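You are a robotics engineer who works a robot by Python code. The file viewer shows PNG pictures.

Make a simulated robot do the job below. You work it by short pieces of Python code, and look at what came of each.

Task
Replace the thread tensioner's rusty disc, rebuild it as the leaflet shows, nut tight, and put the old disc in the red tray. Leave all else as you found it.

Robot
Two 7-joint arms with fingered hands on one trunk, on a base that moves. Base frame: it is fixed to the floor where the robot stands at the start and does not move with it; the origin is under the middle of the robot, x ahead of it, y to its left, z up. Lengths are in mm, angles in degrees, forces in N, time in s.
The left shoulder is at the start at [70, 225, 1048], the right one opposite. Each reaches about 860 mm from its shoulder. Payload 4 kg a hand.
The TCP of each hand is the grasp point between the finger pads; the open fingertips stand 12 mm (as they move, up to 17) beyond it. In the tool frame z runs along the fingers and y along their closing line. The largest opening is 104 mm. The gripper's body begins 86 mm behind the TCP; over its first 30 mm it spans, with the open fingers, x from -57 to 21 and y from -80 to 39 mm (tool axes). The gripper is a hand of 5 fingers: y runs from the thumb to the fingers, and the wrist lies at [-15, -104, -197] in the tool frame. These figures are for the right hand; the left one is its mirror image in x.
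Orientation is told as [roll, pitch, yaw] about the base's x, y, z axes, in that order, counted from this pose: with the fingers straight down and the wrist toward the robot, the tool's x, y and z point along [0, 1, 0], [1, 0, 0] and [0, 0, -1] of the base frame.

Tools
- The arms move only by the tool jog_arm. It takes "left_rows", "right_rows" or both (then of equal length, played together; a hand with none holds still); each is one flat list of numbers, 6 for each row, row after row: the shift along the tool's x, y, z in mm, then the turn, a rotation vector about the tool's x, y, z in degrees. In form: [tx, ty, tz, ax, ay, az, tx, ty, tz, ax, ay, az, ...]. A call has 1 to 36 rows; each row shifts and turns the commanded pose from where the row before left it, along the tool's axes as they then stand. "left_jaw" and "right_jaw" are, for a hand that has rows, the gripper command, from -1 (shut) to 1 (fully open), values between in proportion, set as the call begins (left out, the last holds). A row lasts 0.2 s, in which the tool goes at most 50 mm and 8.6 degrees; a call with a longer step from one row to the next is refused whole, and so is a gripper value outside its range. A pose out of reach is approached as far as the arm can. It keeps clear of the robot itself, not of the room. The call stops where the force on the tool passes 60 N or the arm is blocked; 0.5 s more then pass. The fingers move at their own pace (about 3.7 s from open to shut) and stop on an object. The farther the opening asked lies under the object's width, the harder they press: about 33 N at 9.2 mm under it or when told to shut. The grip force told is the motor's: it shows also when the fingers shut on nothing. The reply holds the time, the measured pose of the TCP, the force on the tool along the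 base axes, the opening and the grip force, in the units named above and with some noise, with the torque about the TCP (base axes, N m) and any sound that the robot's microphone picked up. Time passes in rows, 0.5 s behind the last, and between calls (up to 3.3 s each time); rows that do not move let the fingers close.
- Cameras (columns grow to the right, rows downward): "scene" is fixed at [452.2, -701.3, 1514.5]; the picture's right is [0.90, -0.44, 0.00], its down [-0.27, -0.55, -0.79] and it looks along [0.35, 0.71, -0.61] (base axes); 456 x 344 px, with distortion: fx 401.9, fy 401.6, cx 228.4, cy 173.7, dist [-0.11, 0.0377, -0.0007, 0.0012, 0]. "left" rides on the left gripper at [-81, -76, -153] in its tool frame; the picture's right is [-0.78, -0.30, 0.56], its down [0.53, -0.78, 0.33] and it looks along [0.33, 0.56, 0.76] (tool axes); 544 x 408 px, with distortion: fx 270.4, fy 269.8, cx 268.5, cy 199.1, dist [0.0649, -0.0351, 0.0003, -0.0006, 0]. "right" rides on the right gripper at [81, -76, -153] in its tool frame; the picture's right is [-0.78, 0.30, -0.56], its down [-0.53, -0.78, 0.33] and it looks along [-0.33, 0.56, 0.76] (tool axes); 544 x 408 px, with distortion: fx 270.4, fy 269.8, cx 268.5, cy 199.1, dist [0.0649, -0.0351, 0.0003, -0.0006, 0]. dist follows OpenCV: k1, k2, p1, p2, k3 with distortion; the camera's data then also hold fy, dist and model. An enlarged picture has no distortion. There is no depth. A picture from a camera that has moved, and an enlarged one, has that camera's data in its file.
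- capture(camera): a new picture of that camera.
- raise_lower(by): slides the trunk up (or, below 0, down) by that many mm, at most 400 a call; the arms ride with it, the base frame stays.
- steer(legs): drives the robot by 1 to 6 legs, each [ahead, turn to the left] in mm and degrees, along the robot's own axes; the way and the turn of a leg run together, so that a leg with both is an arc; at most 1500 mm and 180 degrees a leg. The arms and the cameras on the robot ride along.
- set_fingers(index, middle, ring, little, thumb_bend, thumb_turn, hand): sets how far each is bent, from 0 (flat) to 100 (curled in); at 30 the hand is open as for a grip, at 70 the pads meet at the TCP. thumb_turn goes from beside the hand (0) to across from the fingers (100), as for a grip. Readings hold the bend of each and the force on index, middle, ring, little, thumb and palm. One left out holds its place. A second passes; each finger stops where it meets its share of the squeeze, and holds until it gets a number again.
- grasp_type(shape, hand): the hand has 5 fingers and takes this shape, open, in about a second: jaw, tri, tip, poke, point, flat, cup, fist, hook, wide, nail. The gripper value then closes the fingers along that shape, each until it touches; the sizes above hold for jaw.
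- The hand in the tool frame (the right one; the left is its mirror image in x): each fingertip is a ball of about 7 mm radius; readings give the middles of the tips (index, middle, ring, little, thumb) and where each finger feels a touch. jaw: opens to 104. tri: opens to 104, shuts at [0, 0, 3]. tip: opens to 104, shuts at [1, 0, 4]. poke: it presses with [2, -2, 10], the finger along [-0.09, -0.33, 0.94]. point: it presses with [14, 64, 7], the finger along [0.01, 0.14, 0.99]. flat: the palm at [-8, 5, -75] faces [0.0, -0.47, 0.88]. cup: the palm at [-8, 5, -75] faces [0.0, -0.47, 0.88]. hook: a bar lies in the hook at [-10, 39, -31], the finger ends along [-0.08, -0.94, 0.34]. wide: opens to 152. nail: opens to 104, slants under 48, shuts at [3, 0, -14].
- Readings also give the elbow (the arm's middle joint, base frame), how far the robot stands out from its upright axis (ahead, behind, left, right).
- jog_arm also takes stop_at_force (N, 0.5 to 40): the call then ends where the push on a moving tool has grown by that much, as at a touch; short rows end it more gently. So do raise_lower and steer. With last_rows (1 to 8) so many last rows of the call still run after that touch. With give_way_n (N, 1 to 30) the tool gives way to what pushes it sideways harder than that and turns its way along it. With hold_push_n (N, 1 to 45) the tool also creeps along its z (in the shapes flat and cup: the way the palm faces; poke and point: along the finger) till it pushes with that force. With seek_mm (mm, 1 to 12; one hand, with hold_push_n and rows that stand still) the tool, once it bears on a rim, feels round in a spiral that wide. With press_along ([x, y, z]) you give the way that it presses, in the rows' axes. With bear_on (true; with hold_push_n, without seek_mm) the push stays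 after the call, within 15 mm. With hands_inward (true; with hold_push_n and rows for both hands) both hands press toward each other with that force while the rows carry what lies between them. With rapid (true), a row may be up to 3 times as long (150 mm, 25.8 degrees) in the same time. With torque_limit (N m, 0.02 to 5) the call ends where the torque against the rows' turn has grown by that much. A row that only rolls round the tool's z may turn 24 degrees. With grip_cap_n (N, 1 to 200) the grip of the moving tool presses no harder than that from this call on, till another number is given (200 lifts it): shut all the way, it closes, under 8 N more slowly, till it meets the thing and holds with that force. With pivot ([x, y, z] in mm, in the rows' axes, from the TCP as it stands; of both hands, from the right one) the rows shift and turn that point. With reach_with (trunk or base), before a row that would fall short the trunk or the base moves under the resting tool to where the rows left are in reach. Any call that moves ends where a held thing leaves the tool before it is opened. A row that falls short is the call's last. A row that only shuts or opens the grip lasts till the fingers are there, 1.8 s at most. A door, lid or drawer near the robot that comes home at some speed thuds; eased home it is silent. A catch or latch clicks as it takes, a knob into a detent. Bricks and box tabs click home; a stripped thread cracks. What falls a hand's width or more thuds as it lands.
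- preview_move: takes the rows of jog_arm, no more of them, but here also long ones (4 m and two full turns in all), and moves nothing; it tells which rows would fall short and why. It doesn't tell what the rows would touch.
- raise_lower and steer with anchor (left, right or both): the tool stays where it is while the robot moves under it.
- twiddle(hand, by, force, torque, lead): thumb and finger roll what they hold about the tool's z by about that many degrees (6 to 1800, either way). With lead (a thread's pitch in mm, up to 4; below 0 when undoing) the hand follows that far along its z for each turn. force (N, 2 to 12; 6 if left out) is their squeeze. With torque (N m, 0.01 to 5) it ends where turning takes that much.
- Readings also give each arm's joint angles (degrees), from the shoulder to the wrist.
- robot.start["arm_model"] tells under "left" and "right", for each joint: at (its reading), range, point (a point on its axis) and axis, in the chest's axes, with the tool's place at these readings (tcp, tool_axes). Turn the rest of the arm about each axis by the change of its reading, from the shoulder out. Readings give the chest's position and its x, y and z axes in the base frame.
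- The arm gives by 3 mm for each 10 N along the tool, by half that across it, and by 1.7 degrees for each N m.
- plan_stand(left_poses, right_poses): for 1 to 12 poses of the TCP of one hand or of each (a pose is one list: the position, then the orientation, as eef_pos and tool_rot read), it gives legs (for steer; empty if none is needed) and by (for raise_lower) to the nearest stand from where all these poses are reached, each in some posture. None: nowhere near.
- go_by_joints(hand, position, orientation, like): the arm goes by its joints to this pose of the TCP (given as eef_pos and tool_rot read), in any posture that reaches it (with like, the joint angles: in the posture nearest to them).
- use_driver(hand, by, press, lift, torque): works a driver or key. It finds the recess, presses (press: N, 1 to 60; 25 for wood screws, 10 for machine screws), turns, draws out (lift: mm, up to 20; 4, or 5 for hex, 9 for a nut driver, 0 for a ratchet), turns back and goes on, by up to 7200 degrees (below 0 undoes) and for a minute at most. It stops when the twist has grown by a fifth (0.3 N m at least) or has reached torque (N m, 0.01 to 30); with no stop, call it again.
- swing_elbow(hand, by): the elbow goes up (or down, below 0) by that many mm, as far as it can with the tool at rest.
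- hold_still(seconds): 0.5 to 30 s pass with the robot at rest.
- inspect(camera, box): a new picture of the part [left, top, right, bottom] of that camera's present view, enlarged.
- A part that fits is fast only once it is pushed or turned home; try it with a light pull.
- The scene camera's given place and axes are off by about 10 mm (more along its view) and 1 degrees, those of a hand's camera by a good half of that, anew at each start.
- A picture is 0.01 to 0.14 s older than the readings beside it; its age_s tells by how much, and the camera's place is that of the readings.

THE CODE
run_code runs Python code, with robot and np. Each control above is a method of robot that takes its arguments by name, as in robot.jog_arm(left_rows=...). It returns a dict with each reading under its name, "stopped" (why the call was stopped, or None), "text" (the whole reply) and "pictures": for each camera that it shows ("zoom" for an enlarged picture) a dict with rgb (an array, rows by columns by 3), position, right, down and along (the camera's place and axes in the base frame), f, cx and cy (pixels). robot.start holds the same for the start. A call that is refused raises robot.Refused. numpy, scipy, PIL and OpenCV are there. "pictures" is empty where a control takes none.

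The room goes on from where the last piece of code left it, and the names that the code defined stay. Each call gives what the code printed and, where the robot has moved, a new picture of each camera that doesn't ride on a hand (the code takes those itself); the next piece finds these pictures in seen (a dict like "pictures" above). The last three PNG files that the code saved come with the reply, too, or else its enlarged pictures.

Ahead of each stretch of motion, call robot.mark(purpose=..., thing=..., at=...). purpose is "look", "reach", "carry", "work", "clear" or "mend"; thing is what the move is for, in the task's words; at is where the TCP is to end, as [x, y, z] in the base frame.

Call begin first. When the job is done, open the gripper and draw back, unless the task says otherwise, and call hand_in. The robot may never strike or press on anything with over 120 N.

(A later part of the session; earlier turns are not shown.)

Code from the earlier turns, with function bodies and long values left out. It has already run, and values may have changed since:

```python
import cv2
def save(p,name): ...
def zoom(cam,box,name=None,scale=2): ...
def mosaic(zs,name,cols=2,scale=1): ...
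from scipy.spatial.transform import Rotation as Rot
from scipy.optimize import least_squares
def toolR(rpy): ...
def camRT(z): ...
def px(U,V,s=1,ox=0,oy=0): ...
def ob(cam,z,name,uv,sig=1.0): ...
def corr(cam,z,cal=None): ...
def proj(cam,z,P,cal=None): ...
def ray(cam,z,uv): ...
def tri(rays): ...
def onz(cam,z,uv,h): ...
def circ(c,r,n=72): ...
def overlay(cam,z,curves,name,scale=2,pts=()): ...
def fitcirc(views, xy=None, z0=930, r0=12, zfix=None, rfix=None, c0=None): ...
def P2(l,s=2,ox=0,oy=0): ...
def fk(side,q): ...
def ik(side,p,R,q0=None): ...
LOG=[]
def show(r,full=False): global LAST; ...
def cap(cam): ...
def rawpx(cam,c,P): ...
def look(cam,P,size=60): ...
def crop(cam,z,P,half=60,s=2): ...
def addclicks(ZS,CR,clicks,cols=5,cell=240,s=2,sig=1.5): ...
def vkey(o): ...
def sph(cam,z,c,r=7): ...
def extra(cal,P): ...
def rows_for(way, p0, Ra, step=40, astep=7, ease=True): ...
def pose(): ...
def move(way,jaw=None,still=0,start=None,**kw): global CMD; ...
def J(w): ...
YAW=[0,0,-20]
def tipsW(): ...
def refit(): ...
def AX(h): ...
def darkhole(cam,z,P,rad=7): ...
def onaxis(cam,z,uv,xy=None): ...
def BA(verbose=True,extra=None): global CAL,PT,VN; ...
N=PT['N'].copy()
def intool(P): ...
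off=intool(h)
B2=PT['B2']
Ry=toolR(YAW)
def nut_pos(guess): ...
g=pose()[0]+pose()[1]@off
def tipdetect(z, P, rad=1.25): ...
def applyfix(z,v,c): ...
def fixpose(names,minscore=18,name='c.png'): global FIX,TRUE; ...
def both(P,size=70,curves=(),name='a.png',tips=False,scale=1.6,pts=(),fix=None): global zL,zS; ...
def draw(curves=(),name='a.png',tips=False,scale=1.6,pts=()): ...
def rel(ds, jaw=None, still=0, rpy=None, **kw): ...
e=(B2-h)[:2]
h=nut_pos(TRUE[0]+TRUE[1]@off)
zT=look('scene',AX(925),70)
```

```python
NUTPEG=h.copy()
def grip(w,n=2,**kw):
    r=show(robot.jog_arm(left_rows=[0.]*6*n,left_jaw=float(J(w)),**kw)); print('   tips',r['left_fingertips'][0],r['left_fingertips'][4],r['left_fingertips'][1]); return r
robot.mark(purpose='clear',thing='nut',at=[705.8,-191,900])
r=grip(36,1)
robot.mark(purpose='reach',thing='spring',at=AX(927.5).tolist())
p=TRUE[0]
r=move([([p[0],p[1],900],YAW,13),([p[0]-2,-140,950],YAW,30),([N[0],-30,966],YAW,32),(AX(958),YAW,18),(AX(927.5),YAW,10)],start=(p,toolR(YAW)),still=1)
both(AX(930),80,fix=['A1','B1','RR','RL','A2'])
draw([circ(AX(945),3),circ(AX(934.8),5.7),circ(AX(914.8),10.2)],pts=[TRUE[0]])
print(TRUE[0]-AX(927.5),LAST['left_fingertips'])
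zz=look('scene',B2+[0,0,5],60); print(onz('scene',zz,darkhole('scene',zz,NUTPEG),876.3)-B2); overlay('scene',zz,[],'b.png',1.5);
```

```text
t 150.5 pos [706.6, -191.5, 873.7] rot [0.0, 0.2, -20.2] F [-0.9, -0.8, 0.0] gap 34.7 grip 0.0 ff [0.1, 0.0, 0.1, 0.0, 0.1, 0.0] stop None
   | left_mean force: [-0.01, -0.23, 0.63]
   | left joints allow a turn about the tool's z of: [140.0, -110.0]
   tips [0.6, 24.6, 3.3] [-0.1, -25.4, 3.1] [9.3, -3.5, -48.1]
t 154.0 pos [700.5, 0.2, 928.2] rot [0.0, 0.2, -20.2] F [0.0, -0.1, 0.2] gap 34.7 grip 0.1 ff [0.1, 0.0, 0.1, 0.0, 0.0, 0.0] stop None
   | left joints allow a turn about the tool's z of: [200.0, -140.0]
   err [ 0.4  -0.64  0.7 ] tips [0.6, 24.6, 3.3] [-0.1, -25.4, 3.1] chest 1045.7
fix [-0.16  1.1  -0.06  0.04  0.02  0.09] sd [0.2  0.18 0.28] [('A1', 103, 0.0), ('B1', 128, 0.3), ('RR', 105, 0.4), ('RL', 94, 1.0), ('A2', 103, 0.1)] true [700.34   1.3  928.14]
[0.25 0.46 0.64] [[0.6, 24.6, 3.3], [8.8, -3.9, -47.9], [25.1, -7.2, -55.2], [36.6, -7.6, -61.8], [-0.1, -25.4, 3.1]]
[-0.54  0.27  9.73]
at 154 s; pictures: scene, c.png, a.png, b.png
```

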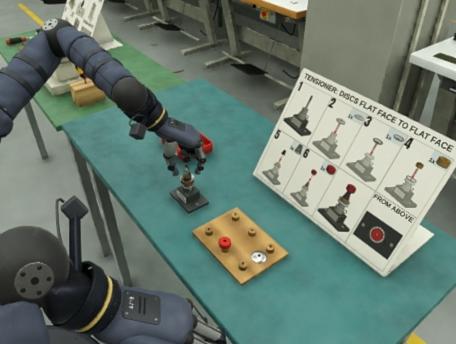

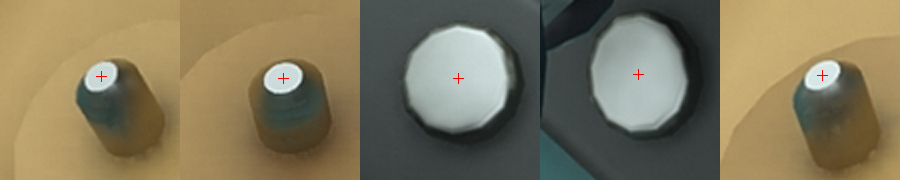

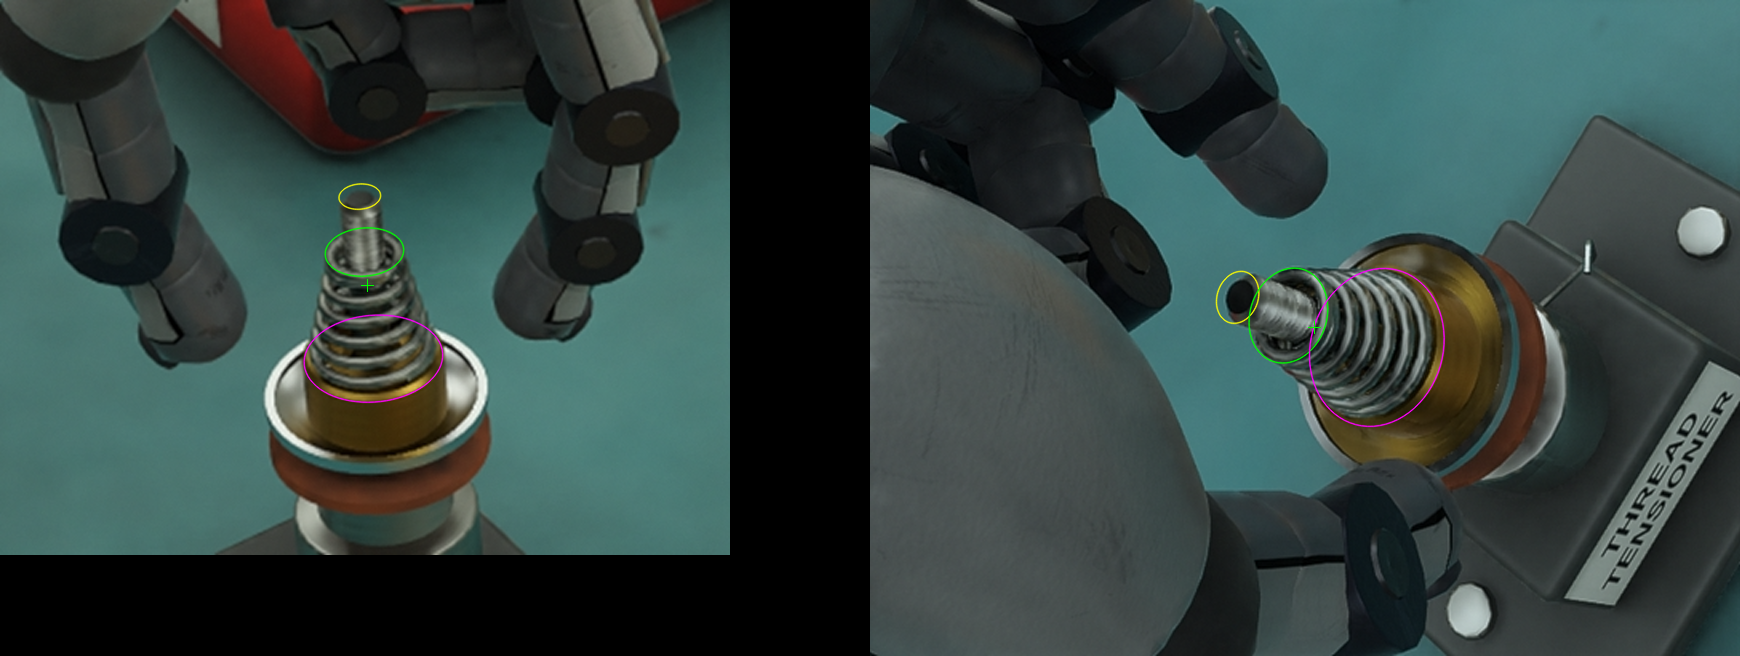

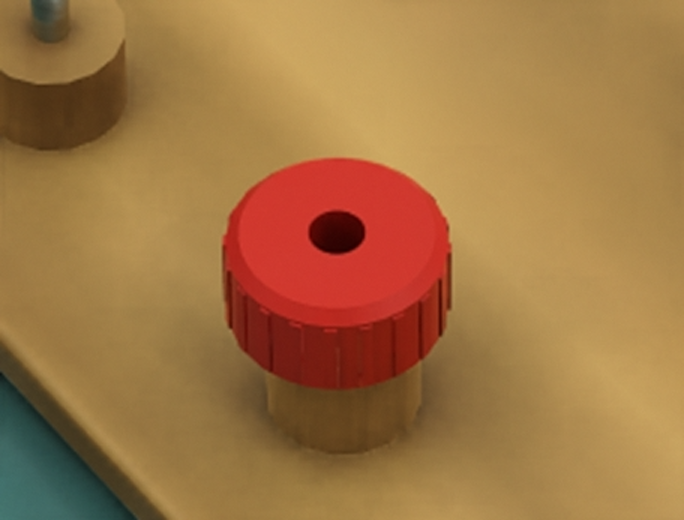

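```python
ST=tri([ray('scene',zS,px(360,199,1.6)),ray('left',zL,px(1240,298,1.6,870))]); print('stud',ST)
robot.mark(purpose='reach',thing='spring',at=AX(927.5).tolist())
r=grip(0,1,grip_cap_n=5)
both(AX(930),80,fix=['A1','B1','RR','RL','A2'])
draw([circ(AX(934.8),5.7),circ(AX(914.8),10.2)],pts=[TRUE[0]])
```

```text
stud [700.16   0.89 944.36]
t 155.5 pos [700.4, 0.2, 928.5] rot [0.0, 0.2, -20.2] F [0.5, 0.1, -0.3] gap 10.9 grip 5.0 ff [5.1, 0.0, 0.1, 0.0, 5.0, 0.0] stop None
   | left_mean force: [0.16, -0.14, 0.29]
   | left_touch: [[-0.8, 6.9, 5.2], -, -, -, [0.0, -9.2, 4.7]]
   | left joints allow a turn about the tool's z of: [200.0, -140.0]
   tips [-0.7, 11.6, 4.0] [-0.4, -15.2, 3.3] [8.2, -4.0, -51.2]
fix [-0.07  1.08 -0.07  0.03  0.02  0.09] sd [0.2  0.18 0.28] [('A1', 100, 0.2), ('B1', 120, 0.4), ('RR', 95, 0.5), ('RL', 92, 1.0), ('A2', 96, 0.1)] true [700.33   1.28 928.43]
at 155 s; pictures: scene, c.png, a.png
```

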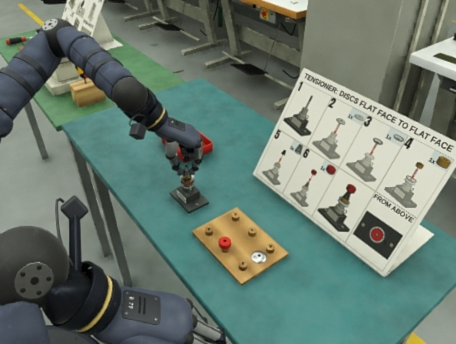

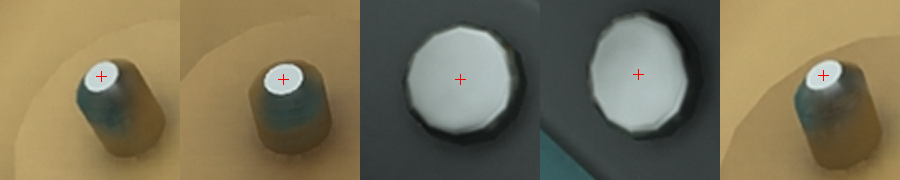

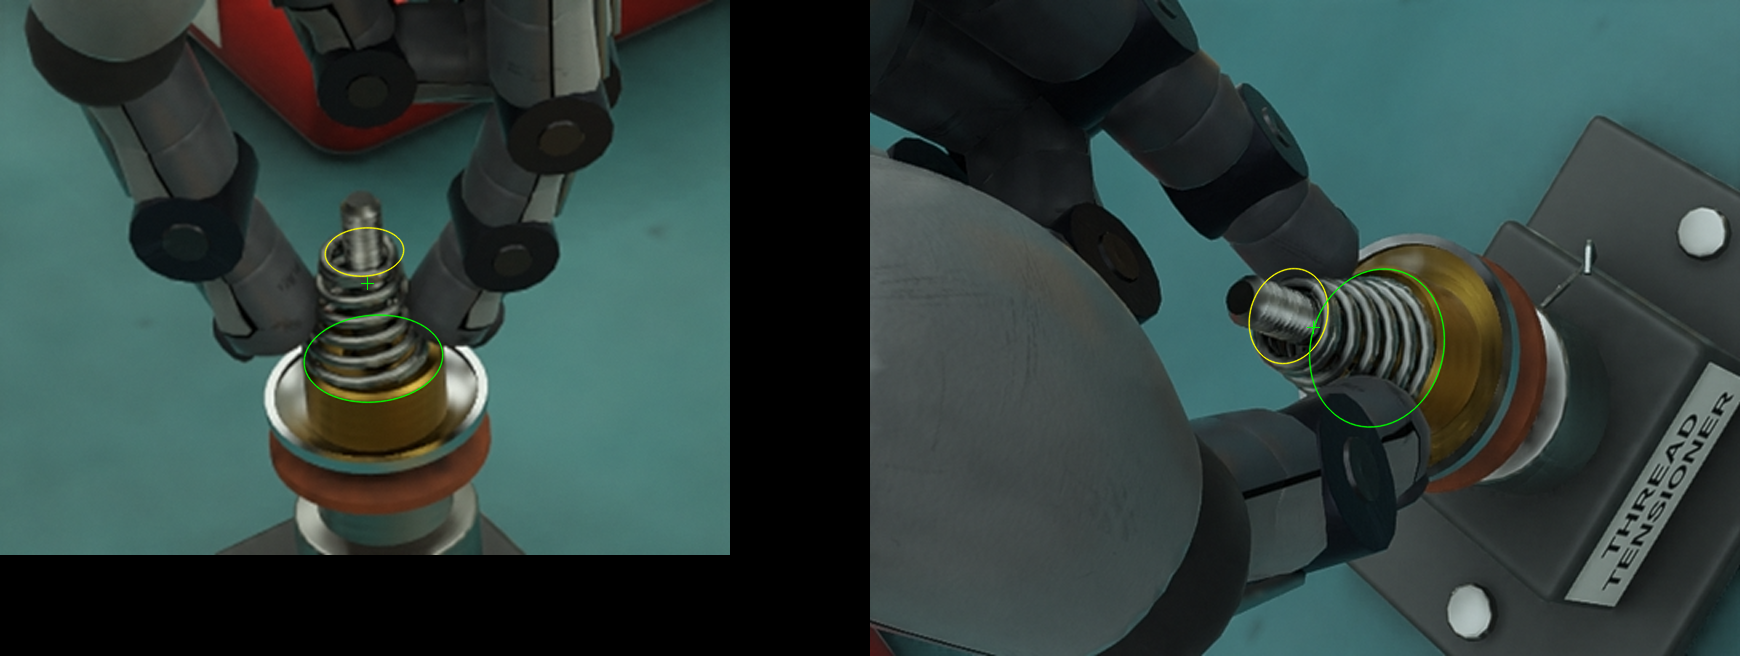

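```python
A1=PT['A1']; offS=np.array([-.4,-1.1,13.6]); tgt=A1+[0,0,4]-Ry@offS
robot.mark(purpose='carry',thing='spring',at=[float(tgt[0]),float(tgt[1]),873.7])
r=rel([([0,0,38],5)],stop_at_force=5)
assert r['stopped'] is None and r['left_finger_gap']>8
r=move([([730,-55,955],YAW,22),([tgt[0]-4,tgt[1]+8,910],YAW,25),(tgt+[0,0,10],YAW,10),(tgt,YAW,6)],start=CMD,still=1)
both(A1+[0,0,8],70,fix=['A2','A3','B3','B1'])
g=TRUE[0]+TRUE[1]@offS; print(g-A1)
draw([circ(g,9),circ(g+[0,0,20],5.7),circ(A1-[0,0,6.5],9)],pts=[TRUE[0]])
```

```text
t 157.5 pos [699.7, 1.8, 965.0] rot [0.0, 0.2, -20.2] F [-0.6, -0.6, -0.6] gap 11.3 grip 5.0 ff [4.9, 0.1, 0.0, 0.0, 5.0, 0.0] stop None
   | left_touch: [[-2.0, 7.2, 5.3], -, -, -, [-0.2, -8.9, 3.9]]
   | left joints allow a turn about the tool's z of: [200.0, -140.0]
   err [-0.63  0.52 -1.43] tips [-0.7, 11.6, 4.0] [-0.4, -15.2, 3.3] chest 1046.2
t 160.1 pos [767.7, -121.3, 884.6] rot [0.0, 0.2, -20.2] F [0.4, 0.1, 0.3] gap 11.3 grip 5.2 ff [4.7, 0.1, 0.0, 0.0, 5.0, 0.1] stop None
   | left_touch: [[-1.0, 7.9, 4.9], -, -, -, [0.3, -9.3, 4.5]]
   | left joints allow a turn about the tool's z of: [120.0, -110.0]
   err [-1.56 -2.56  0.43] tips [-0.7, 11.6, 4.0] [-0.4, -15.2, 3.3] chest 1046.2
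fix [ 1.77  1.31  1.25 -0.04  0.02  0.  ] sd [0.11 0.08 0.24] [('A2', 105, 0.4), ('A3', 108, 0.0), ('B3', 99, 0.4), ('B1', 62, 0.5)] true [ 769.47 -119.99  885.85]
[ 0.16 -1.24  5.68]
at 160 s; pictures: scene, c.png, a.png
```

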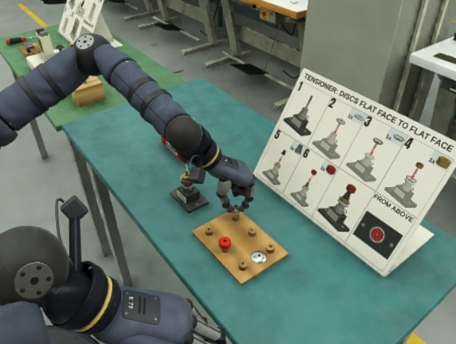

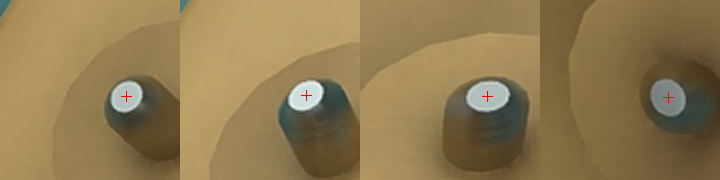

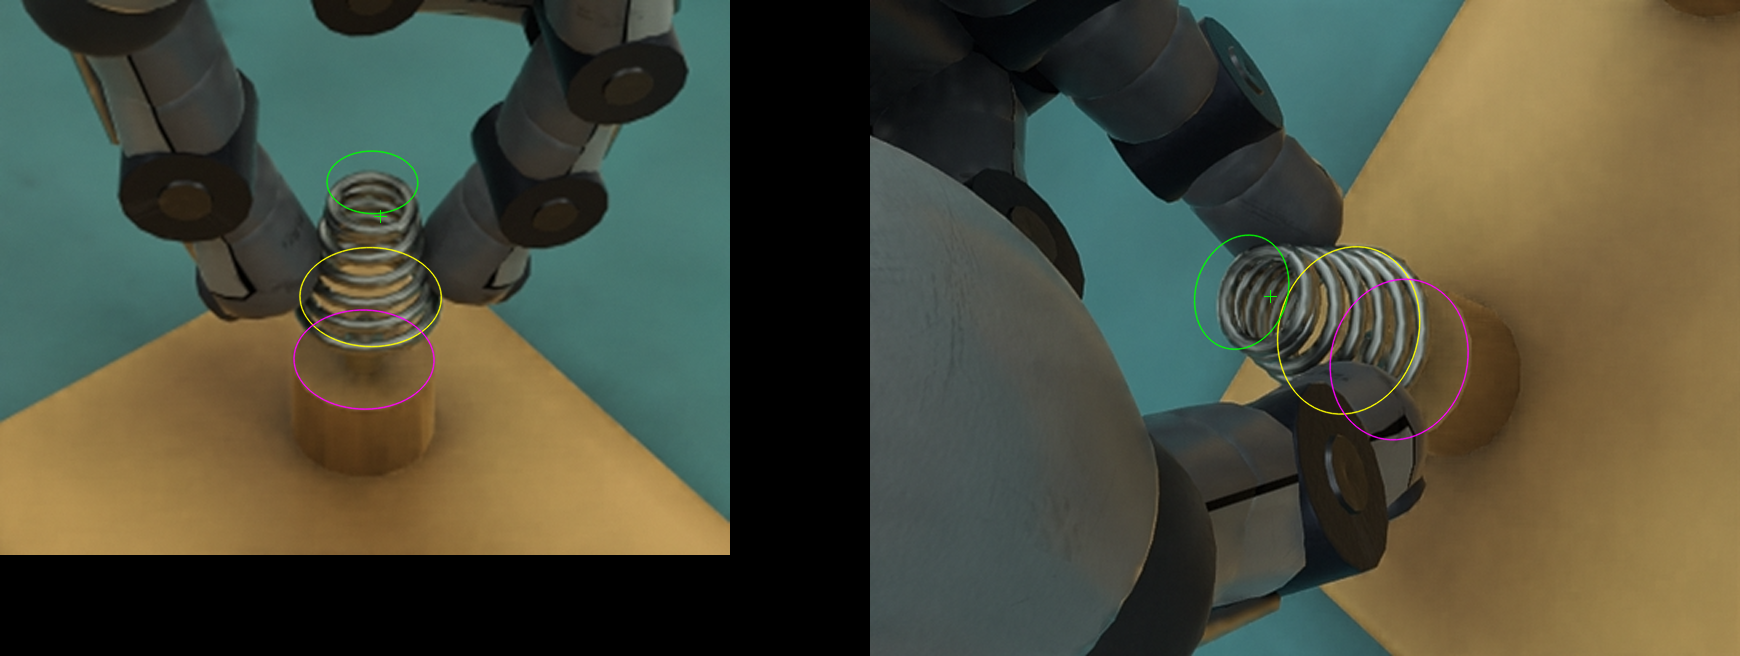

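```python
r=rel([([-.3,1.4,-3],3),([-.3,1.4,-13],1.7)],stop_at_force=2)
both(A1+[0,0,5],70,fix=['A2','A3','B3','B1'])
g=A1-[0,0,6.5]
draw([circ(g,9),circ(g+[0,0,19],5.7)],pts=[TRUE[0]])
```

```text
t 162.4 pos [767.9, -118.9, 872.0] rot [0.0, 0.1, -20.2] F [-0.3, 0.2, 0.5] gap 11.9 grip 5.3 ff [5.0, 0.0, 0.0, 0.0, 4.8, 0.0] stop stopped in row 8 (left hand): the force on the tool changed by as much as was asked; the commanded pose now lies on the row's line, as far along as the tool got
   | left_touch: [[-0.9, 6.2, 5.0], -, -, -, [-0.6, -9.9, 3.8]]
   | left joints allow a turn about the tool's z of: [120.0, -120.0]
   | stopped in row 8 (left hand): the force on the tool changed by as much as was asked; the commanded pose now lies on the row's line, as far along as the tool got
   err [-1.27 -0.31 -0.85] tips [-0.7, 11.6, 4.0] [-1.7, -14.6, 3.3] chest 1046.2
fix [ 0.18  0.39  0.48 -0.02 -0.   -0.04] sd [0.1  0.07 0.23] [('A2', 97, 0.3), ('A3', 112, 0.3), ('B3', 89, 0.0), ('B1', 69, 0.2)] true [ 768.08 -118.51  872.48]
at 162 s; pictures: scene, c.png, a.png
```

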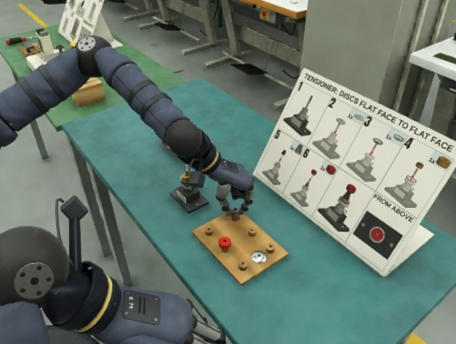

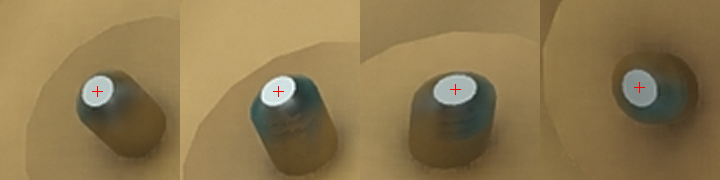

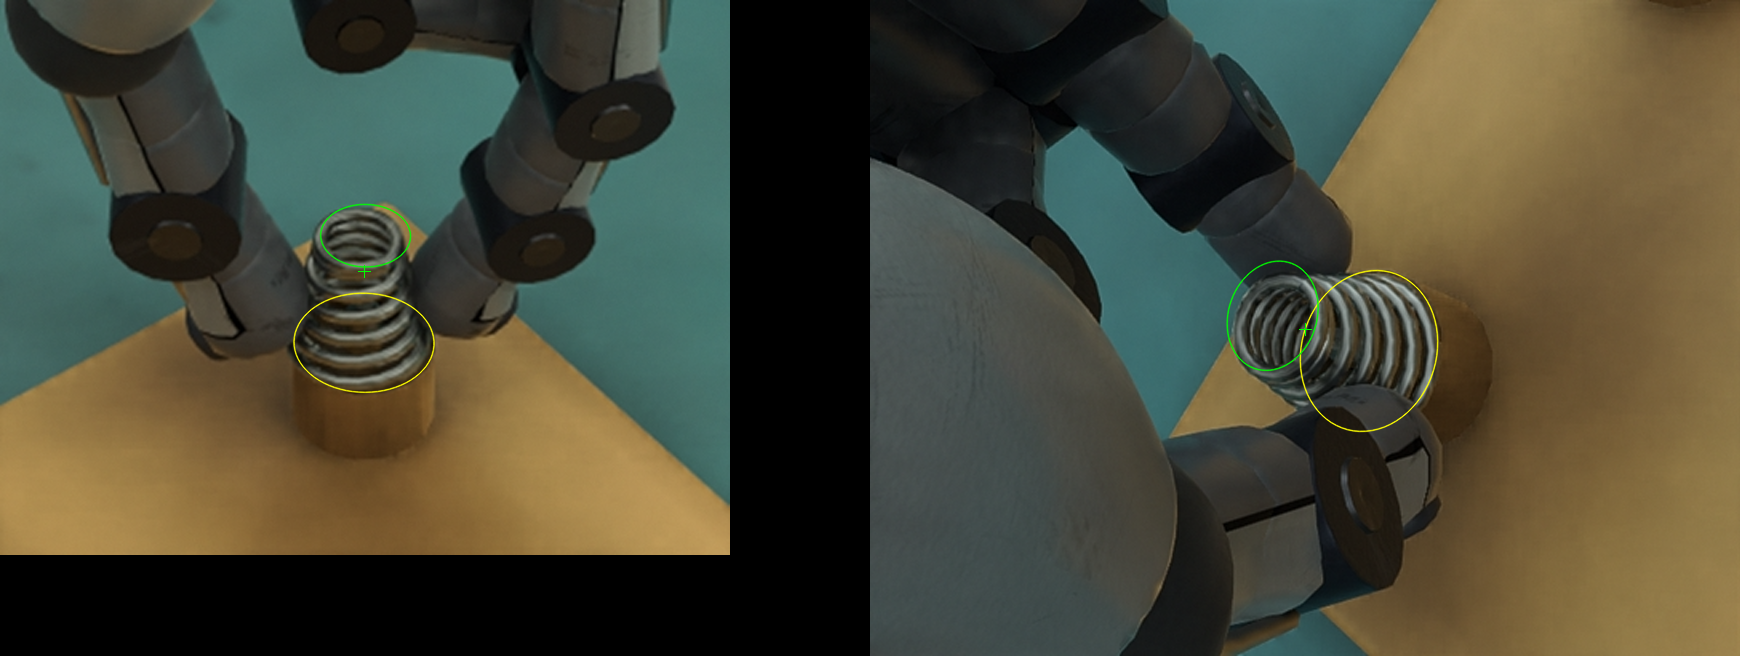

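```python
N[:2]=ST[:2]
robot.mark(purpose='clear',thing='spring',at=[768,-118.5,902])
r=grip(30,1)
robot.mark(purpose='reach',thing='spacer',at=AX(919.5).tolist())
p=TRUE[0]; c=Ry@np.array([0,.8,0])
r=move([([p[0],p[1],902],YAW,13),([745,-80,950],YAW,30),([N[0]+12,-20,964],YAW,30),(AX(956)+c,YAW,14),(AX(920)+c,YAW,10)],start=(p,Ry),still=1)
LM=['B1','RR','RL','A2','B3','A3']
both(AX(925),80,fix=LM)
draw([circ(AX(914.8),10.2),circ(AX(908.6),16.5)],pts=[TRUE[0]])
print(TRUE[0]-AX(919.5)-c)
zz=look('scene',A1+[0,0,5],60); overlay('scene',zz,[],'b.png',1.5);
```

```text
t 163.9 pos [768.0, -119.0, 871.6] rot [0.0, 0.2, -20.2] F [0.0, 0.1, 0.2] gap 30.1 grip 0.0 ff [0.0, 0.1, 0.1, 0.0, 0.1, 0.0] stop None
   | left_mean force: [-0.06, -0.12, 0.47]
   | left joints allow a turn about the tool's z of: [120.0, -120.0]
   tips [-0.1, 22.0, 4.6] [0.6, -22.9, 3.3] [9.6, -3.5, -48.7]
t 167.3 pos [701.9, 1.2, 920.2] rot [0.0, 0.2, -20.2] F [-0.1, 0.3, 0.3] gap 30.0 grip 0.0 ff [0.0, 0.0, 0.0, 0.1, 0.0, 0.1] stop None
   | left joints allow a turn about the tool's z of: [200.0, -140.0]
   err [0.99 0.58 0.2 ] tips [-0.2, 23.4, 4.3] [0.6, -22.9, 3.3] chest 1046.1
fix [-0.17  1.61  0.34  0.03  0.03  0.02] sd [0.19 0.13 0.29] [('B1', 113, 0.4), ('RR', 99, 0.3), ('RL', 91, 1.4), ('A2', 102, 0.3), ('B3', 92, 0.1), ('A3', 72, 0.2)] true [701.73   2.81 920.54]
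[0.81 2.19 1.04]
at 167 s; pictures: scene, c.png, a.png, b.png
```

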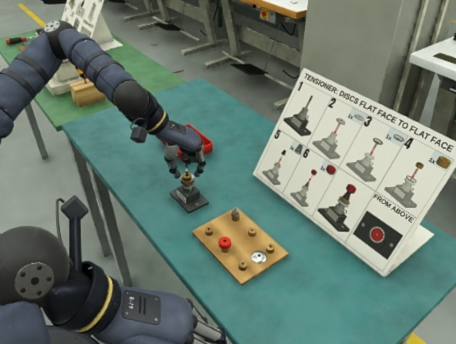

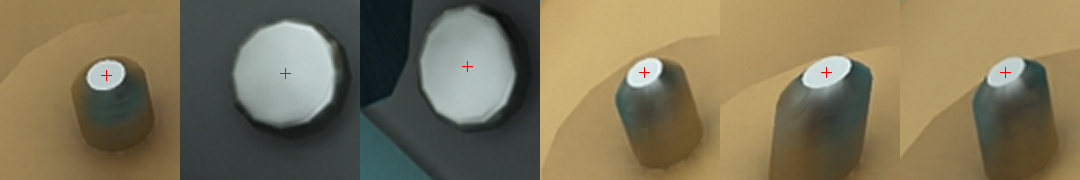

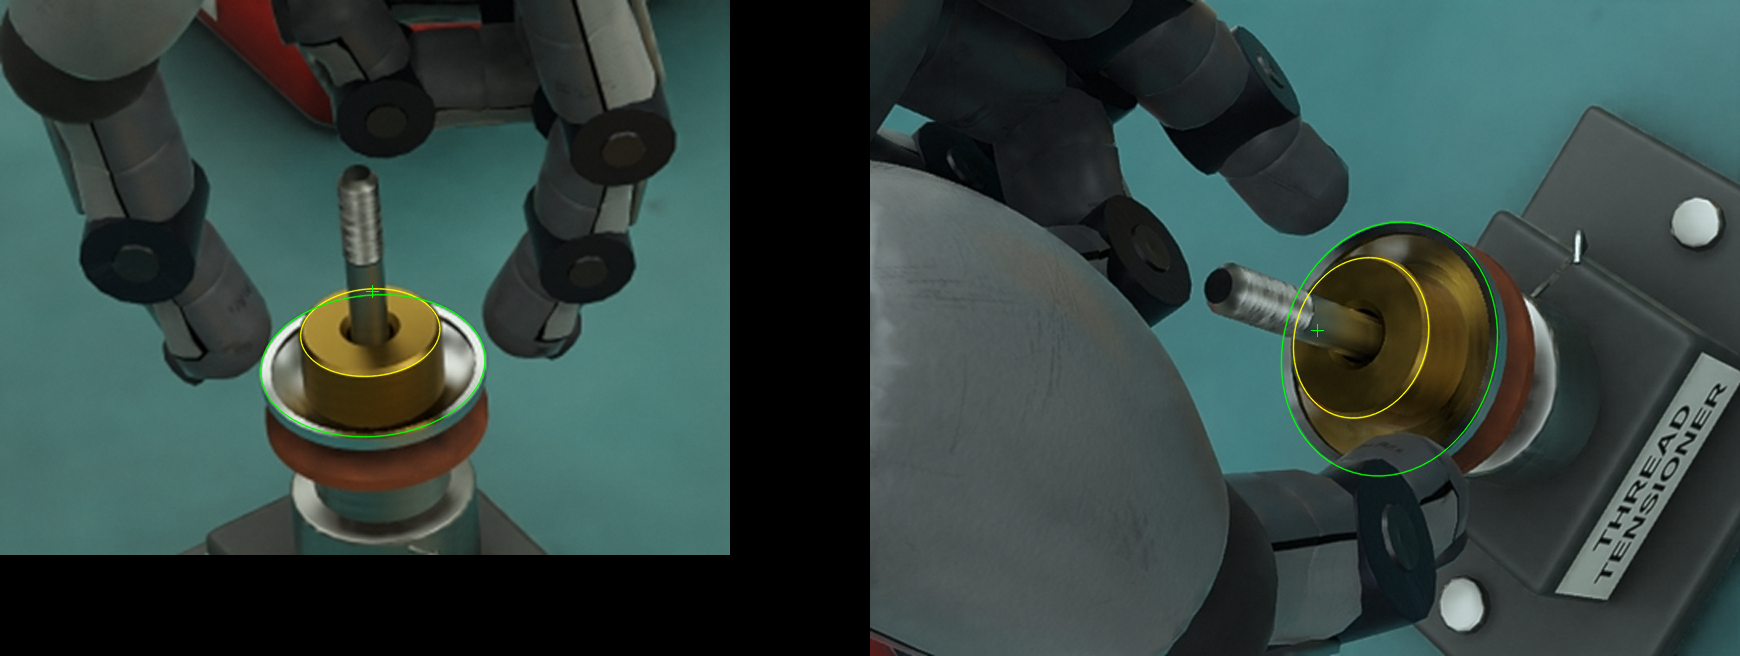

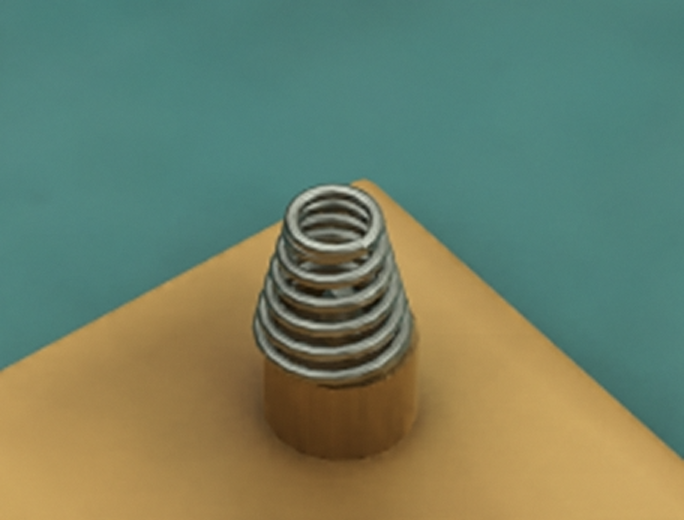

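```python
r=rel([([-.8,-1.9,-1.4],3)],jaw=J(26),still=0)
fixpose(LM,name=None); d=TRUE[0]-AX(919.3)-c; print(d)
assert np.abs(d).max()<1.1
r=grip(0,1,grip_cap_n=6)
both(AX(925),80,fix=LM)
draw([circ(AX(914.8),10.2),circ(AX(908.3),16.5)],pts=[TRUE[0]])
```

```text
t 167.9 pos [701.1, -2.5, 919.3] rot [0.0, 0.2, -20.2] F [0.7, 0.3, -0.5] gap 27.9 grip 0.1 ff [0.0, 0.1, 0.0, 0.1, 0.0, 0.1] stop None
   | left joints allow a turn about the tool's z of: [200.0, -140.0]
   err [ 0.17 -3.41  0.16] tips [0.1, 18.7, 3.7] [0.3, -18.9, 1.7] chest 1046.3
fix [0.03 1.37 0.47 0.02 0.03 0.03] sd [0.19 0.13 0.28] [('B1', 122, 0.3), ('RR', 98, 0.3), ('RL', 96, 1.3), ('A2', 91, 0.1), ('B3', 88, 0.3), ('A3', 84, 0.5)] true [701.13  -1.13 919.77]
[ 0.22 -1.75  0.47]
Traceback (most recent call last):
  File "code30", line 4, in <module>
    assert np.abs(d).max()<1.1
           ^^^^^^^^^^^^^^^^^^^
AssertionError
at 168 s; pictures: scene, 283_zoom.png, 285_zoom.png, 287_zoom.png
```

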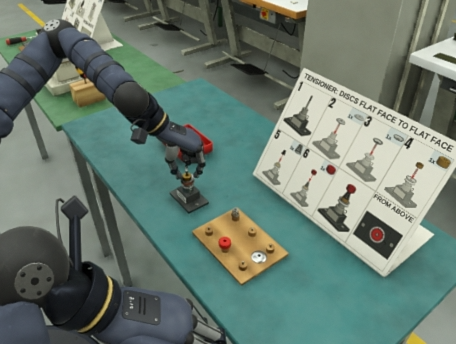

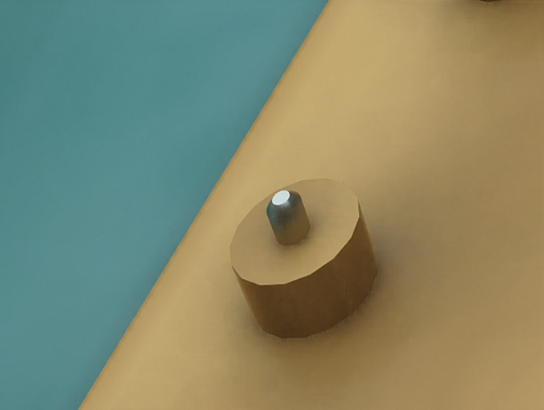

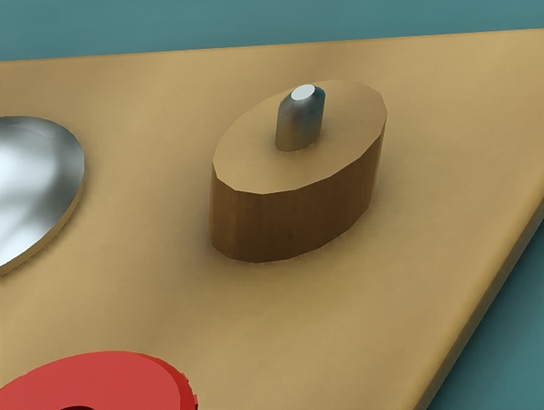

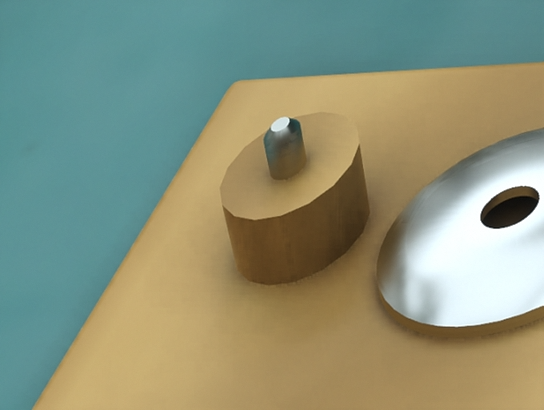

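```python
for l in LOG[-14:]: print(l['time_s'],l['left_eef_pos'],l['chest position'],l['right_eef_pos'],l['robot x, y, heading'],l['left_joint angles'])
for i in range(3):
    fixpose(LM); cc=cap('left'); print(cc['position'],cc['age_s'])
```

```text
126.0 [701.7, 0.2, 954.9] [121.7, -21.3, 1046.1] [495.9, -452.3, 1040.6] [120.5, -23.6, -20.4] [120.7, 20.9, -121.8, 76.6, 113.2, -115.3, 164.3]
140.7 [699.3, 1.2, 960.7] [121.8, -21.3, 1046.1] [496.0, -452.3, 1040.6] [120.5, -23.6, -20.3] [124.3, 19.0, -127.5, 76.7, 117.5, -112.4, 163.0]
145.9 [705.5, -190.9, 883.0] [122.6, -21.6, 1045.8] [496.0, -452.3, 1040.6] [120.5, -23.6, -20.3] [116.0, 19.2, -118.6, 94.4, 75.4, -59.4, 81.8]
147.7 [705.7, -191.7, 875.9] [122.6, -21.7, 1046.0] [495.9, -452.4, 1040.4] [120.5, -23.6, -20.4] [115.9, 18.8, -119.8, 94.6, 74.8, -58.3, 83.0]
149.0 [705.7, -191.5, 875.2] [122.3, -21.6, 1045.9] [495.7, -452.2, 1040.6] [120.5, -23.6, -20.3] [115.6, 18.7, -119.6, 94.2, 74.8, -58.4, 82.7]
150.5 [706.6, -191.5, 873.7] [122.5, -21.7, 1046.0] [495.9, -452.3, 1040.7] [120.5, -23.6, -20.3] [115.6, 18.7, -119.6, 94.2, 74.7, -58.4, 82.8]
154.0 [700.5, 0.2, 928.2] [122.6, -21.5, 1045.7] [496.0, -452.2, 1040.6] [120.5, -23.6, -20.3] [128.6, 53.0, -122.1, 116.6, 76.1, -62.3, 66.8]
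155.5 [700.4, 0.2, 928.5] [122.5, -21.5, 1045.7] [495.9, -452.2, 1040.7] [120.5, -23.6, -20.3] [128.6, 53.0, -122.0, 116.6, 76.2, -62.4, 66.7]
157.5 [699.7, 1.8, 965.0] [122.5, -21.5, 1046.2] [495.8, -452.2, 1040.7] [120.5, -23.6, -20.3] [132.5, 52.5, -120.6, 114.6, 81.8, -64.9, 63.0]
160.1 [767.7, -121.3, 884.6] [121.7, -21.4, 1046.2] [496.1, -452.2, 1040.6] [120.5, -23.6, -20.3] [115.6, 29.4, -120.8, 91.5, 76.9, -54.5, 69.1]
162.4 [767.9, -118.9, 872.0] [121.4, -21.4, 1046.2] [495.8, -452.3, 1040.6] [120.5, -23.6, -20.3] [114.5, 29.8, -121.1, 92.0, 75.2, -53.9, 70.1]
163.9 [768.0, -119.0, 871.6] [121.5, -21.4, 1046.2] [495.9, -452.3, 1040.6] [120.5, -23.6, -20.3] [114.5, 29.8, -121.2, 92.0, 75.2, -53.9, 70.2]
167.3 [701.9, 1.2, 920.2] [121.7, -21.4, 1046.1] [496.1, -452.3, 1040.6] [120.5, -23.6, -20.3] [127.2, 53.2, -121.8, 116.8, 74.8, -62.1, 67.3]
167.9 [701.1, -2.5, 919.3] [121.5, -21.5, 1046.3] [495.9, -452.3, 1040.6] [120.5, -23.6, -20.3] [127.9, 52.4, -123.0, 116.8, 74.8, -61.3, 68.1]
fix [0.03 1.37 0.47 0.02 0.03 0.03] sd [0.19 0.13 0.28] [('B1', 116, 0.3), ('RR', 96, 0.3), ('RL', 93, 1.3), ('A2', 92, 0.1), ('B3', 88, 0.3), ('A3', 85, 0.5)] true [701.13  -1.13 919.77]
[ 600.6  -51.6 1070.9] 0.052
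fix [0.03 1.37 0.47 0.02 0.03 0.03] sd [0.19 0.13 0.28] [('B1', 118, 0.3), ('RR', 99, 0.3), ('RL', 88, 1.3), ('A2', 97, 0.1), ('B3', 89, 0.3), ('A3', 82, 0.5)] true [701.13  -1.13 919.77]
[ 600.6  -51.6 1070.9] 0.052
fix [0.03 1.37 0.47 0.02 0.03 0.03] sd [0.19 0.13 0.28] [('B1', 122, 0.3), ('RR', 98, 0.3), ('RL', 96, 1.3), ('A2', 94, 0.1), ('B3', 94, 0.3), ('A3', 75, 0.5)] true [701.13  -1.13 919.77]
[ 600.6  -51.6 1070.9] 0.052
at 168 s; pictures: c.png
```

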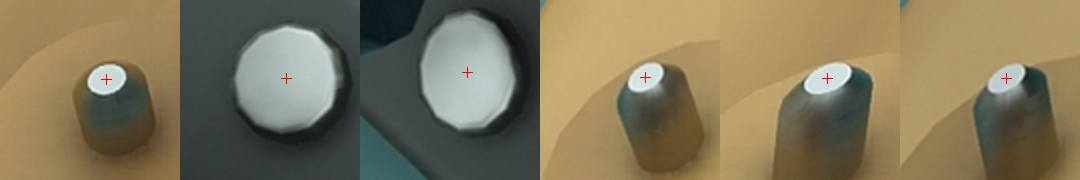

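```python
r=grip(0,1,grip_cap_n=6)
both(AX(925),80,fix=LM)
draw([circ(AX(914.8),10.2),circ(AX(908.3),16.5)],pts=[TRUE[0]])
```

```text
t 169.2 pos [701.0, -2.5, 919.7] rot [0.0, 0.1, -20.2] F [-0.6, -0.2, 1.2] gap 14.9 grip 5.9 ff [6.9, 0.1, 0.0, 0.0, 5.8, 0.0] stop None
   | left_mean force: [0.24, 0.24, 1.07]
   | left_touch: [[-0.7, 9.9, 6.0], -, -, -, [0.1, -11.9, 4.0]]
   | left joints allow a turn about the tool's z of: [200.0, -140.0]
   tips [-1.2, 13.6, 4.1] [0.2, -16.6, 3.2] [9.1, -3.0, -52.2]
fix [-0.12  1.47  0.46  0.01  0.01  0.03] sd [0.19 0.13 0.28] [('B1', 109, 0.3), ('RR', 101, 0.3), ('RL', 97, 1.4), ('A2', 96, 0.1), ('B3', 88, 0.2), ('A3', 77, 0.3)] true [700.88  -1.03 920.16]
at 169 s; pictures: scene, c.png, a.png
```

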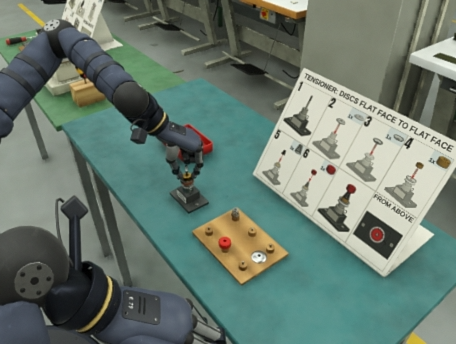

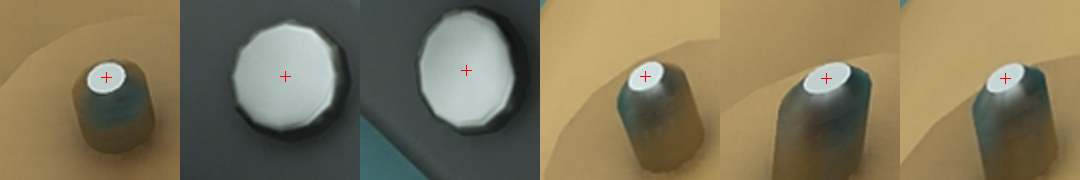

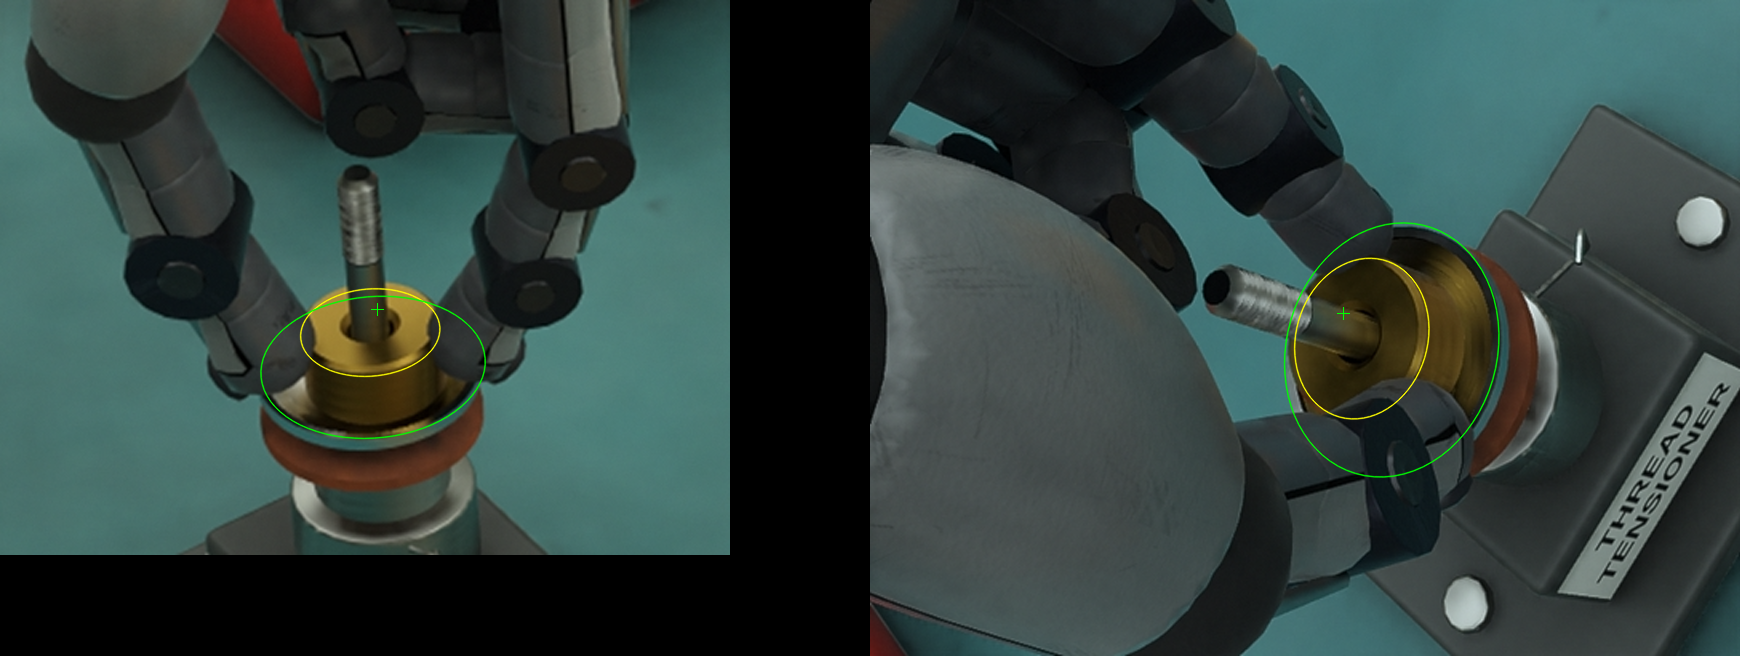

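```python
A2=PT['A2']; offP=np.array([2.1,-1.3,5.3]); tgt=A2+[0,0,15]-Ry@offP
robot.mark(purpose='carry',thing='spacer',at=[float(tgt[0]),float(tgt[1]),875.5])
r=rel([([0,-.3,4],4),([0,-.5,48],5)],stop_at_force=5)
both(AX(945),80,fix=LM)
g=TRUE[0]+TRUE[1]@offP
draw([circ(g,10.2),circ(g-[0,0,10],10.2)],pts=[TRUE[0]])
```

```text
t 171.8 pos [701.4, -2.6, 966.6] rot [0.0, 0.1, -20.2] F [0.1, -0.9, -0.3] gap 14.4 grip 5.8 ff [5.2, 0.1, 0.0, 0.0, 5.3, 0.0] stop None
   | left_touch: [[0.1, 8.2, 3.9], -, -, -, [-0.7, -10.6, 4.0]]
   | left joints allow a turn about the tool's z of: [190.0, -140.0]
   err [ 0.52 -1.07 -1.56] tips [-1.0, 13.4, 4.3] [-0.9, -17.6, 2.9] chest 1046.3
fix [-0.36  1.8   0.05  0.02  0.02 -0.01] sd [0.23 0.18 0.3 ] [('B1', 120, 0.7), ('RR', 102, 0.5), ('RL', 100, 1.1), ('A2', 109, 0.2), ('B3', 88, 0.2), ('A3', 99, 0.5)] true [701.04  -0.8  966.65]
at 172 s; pictures: scene, c.png, a.png
```

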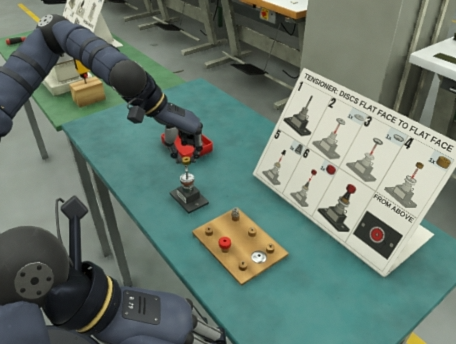

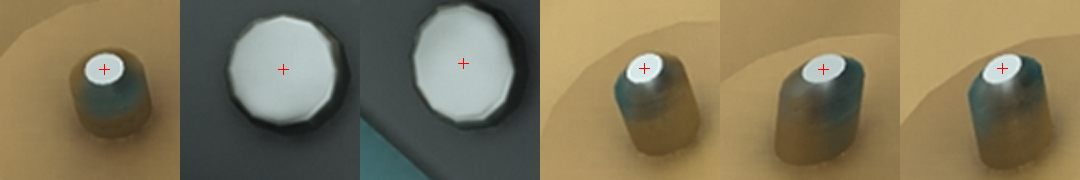

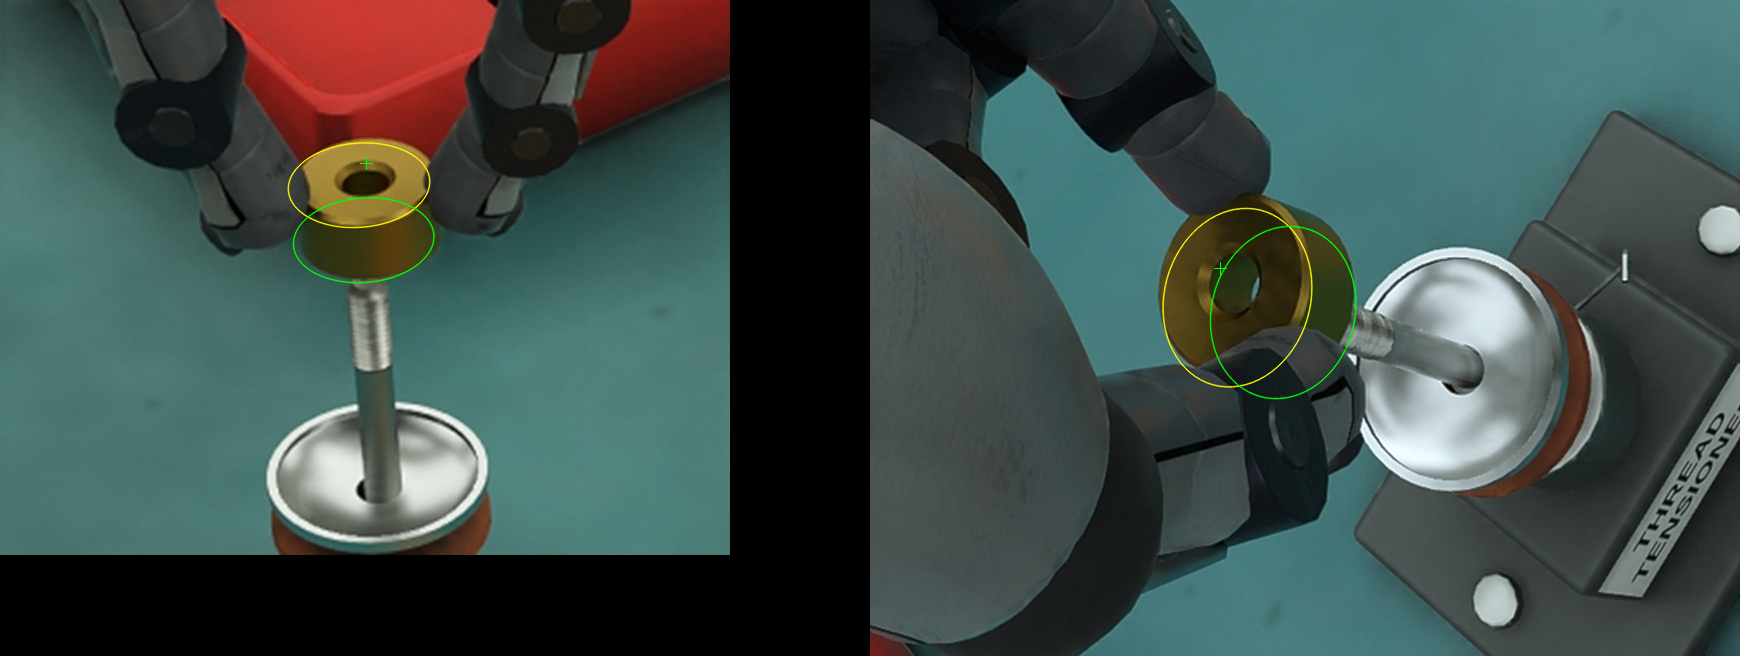

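```python
def T2(a,b,s=1.6):
    rs=[ray('scene',zS,px(*a,s)),ray('left',zL,px(*b,s,int(544*s)))]; h=tri(rs)
    print('pt',h,'tool',TRUE[1].T@(h-TRUE[0]),'miss',round(float(2*np.linalg.norm(np.cross(h-rs[0][0],rs[0][1]))),2)); return h
h=T2((365,180),(1230,283)); offP=TRUE[1].T@(h-TRUE[0]); tgt=A2+[0,0,14]-Ry@offP
r=move([([735,-70,960],YAW,22),([tgt[0]-5,tgt[1]+14,918],YAW,25),(tgt+[0,0,12],YAW,12),(tgt,YAW,6)],start=(TRUE[0],Ry),still=1)
both(A2+[0,0,6],70,fix=['A3','B3','B1'])
g=TRUE[0]+TRUE[1]@offP; print(g-A2)
draw([circ(g,10.2),circ(g,4.3),circ(g-[0,0,10],10.2),circ(A2-[0,0,6.5],9)],pts=[g])
```

```text
pt [701.31   0.72 962.55] tool [ 1.52 -0.27  4.1 ] miss 0.14
t 174.8 pos [777.6, -179.2, 883.9] rot [0.0, 0.2, -20.2] F [0.5, 0.0, -0.6] gap 14.8 grip 5.8 ff [5.5, 0.1, 0.1, 0.0, 5.5, 0.0] stop None
   | left_touch: [[0.0, 8.8, 3.9], -, -, -, [0.4, -11.5, 4.2]]
   | left joints allow a turn about the tool's z of: [100.0, -90.0]
   err [-1.08  0.01 -0.78] tips [0.5, 13.8, 3.9] [0.6, -17.2, 3.5] chest 1046.6
fix [-0.09  0.84 -0.38  0.03  0.01  0.01] sd [0.17 0.1  0.34] [('A3', 99, 0.5), ('B3', 131, 0.2)] true [ 777.51 -178.36  883.52]
[-1.18  0.86 12.84]
at 175 s; pictures: scene, c.png, a.png
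```

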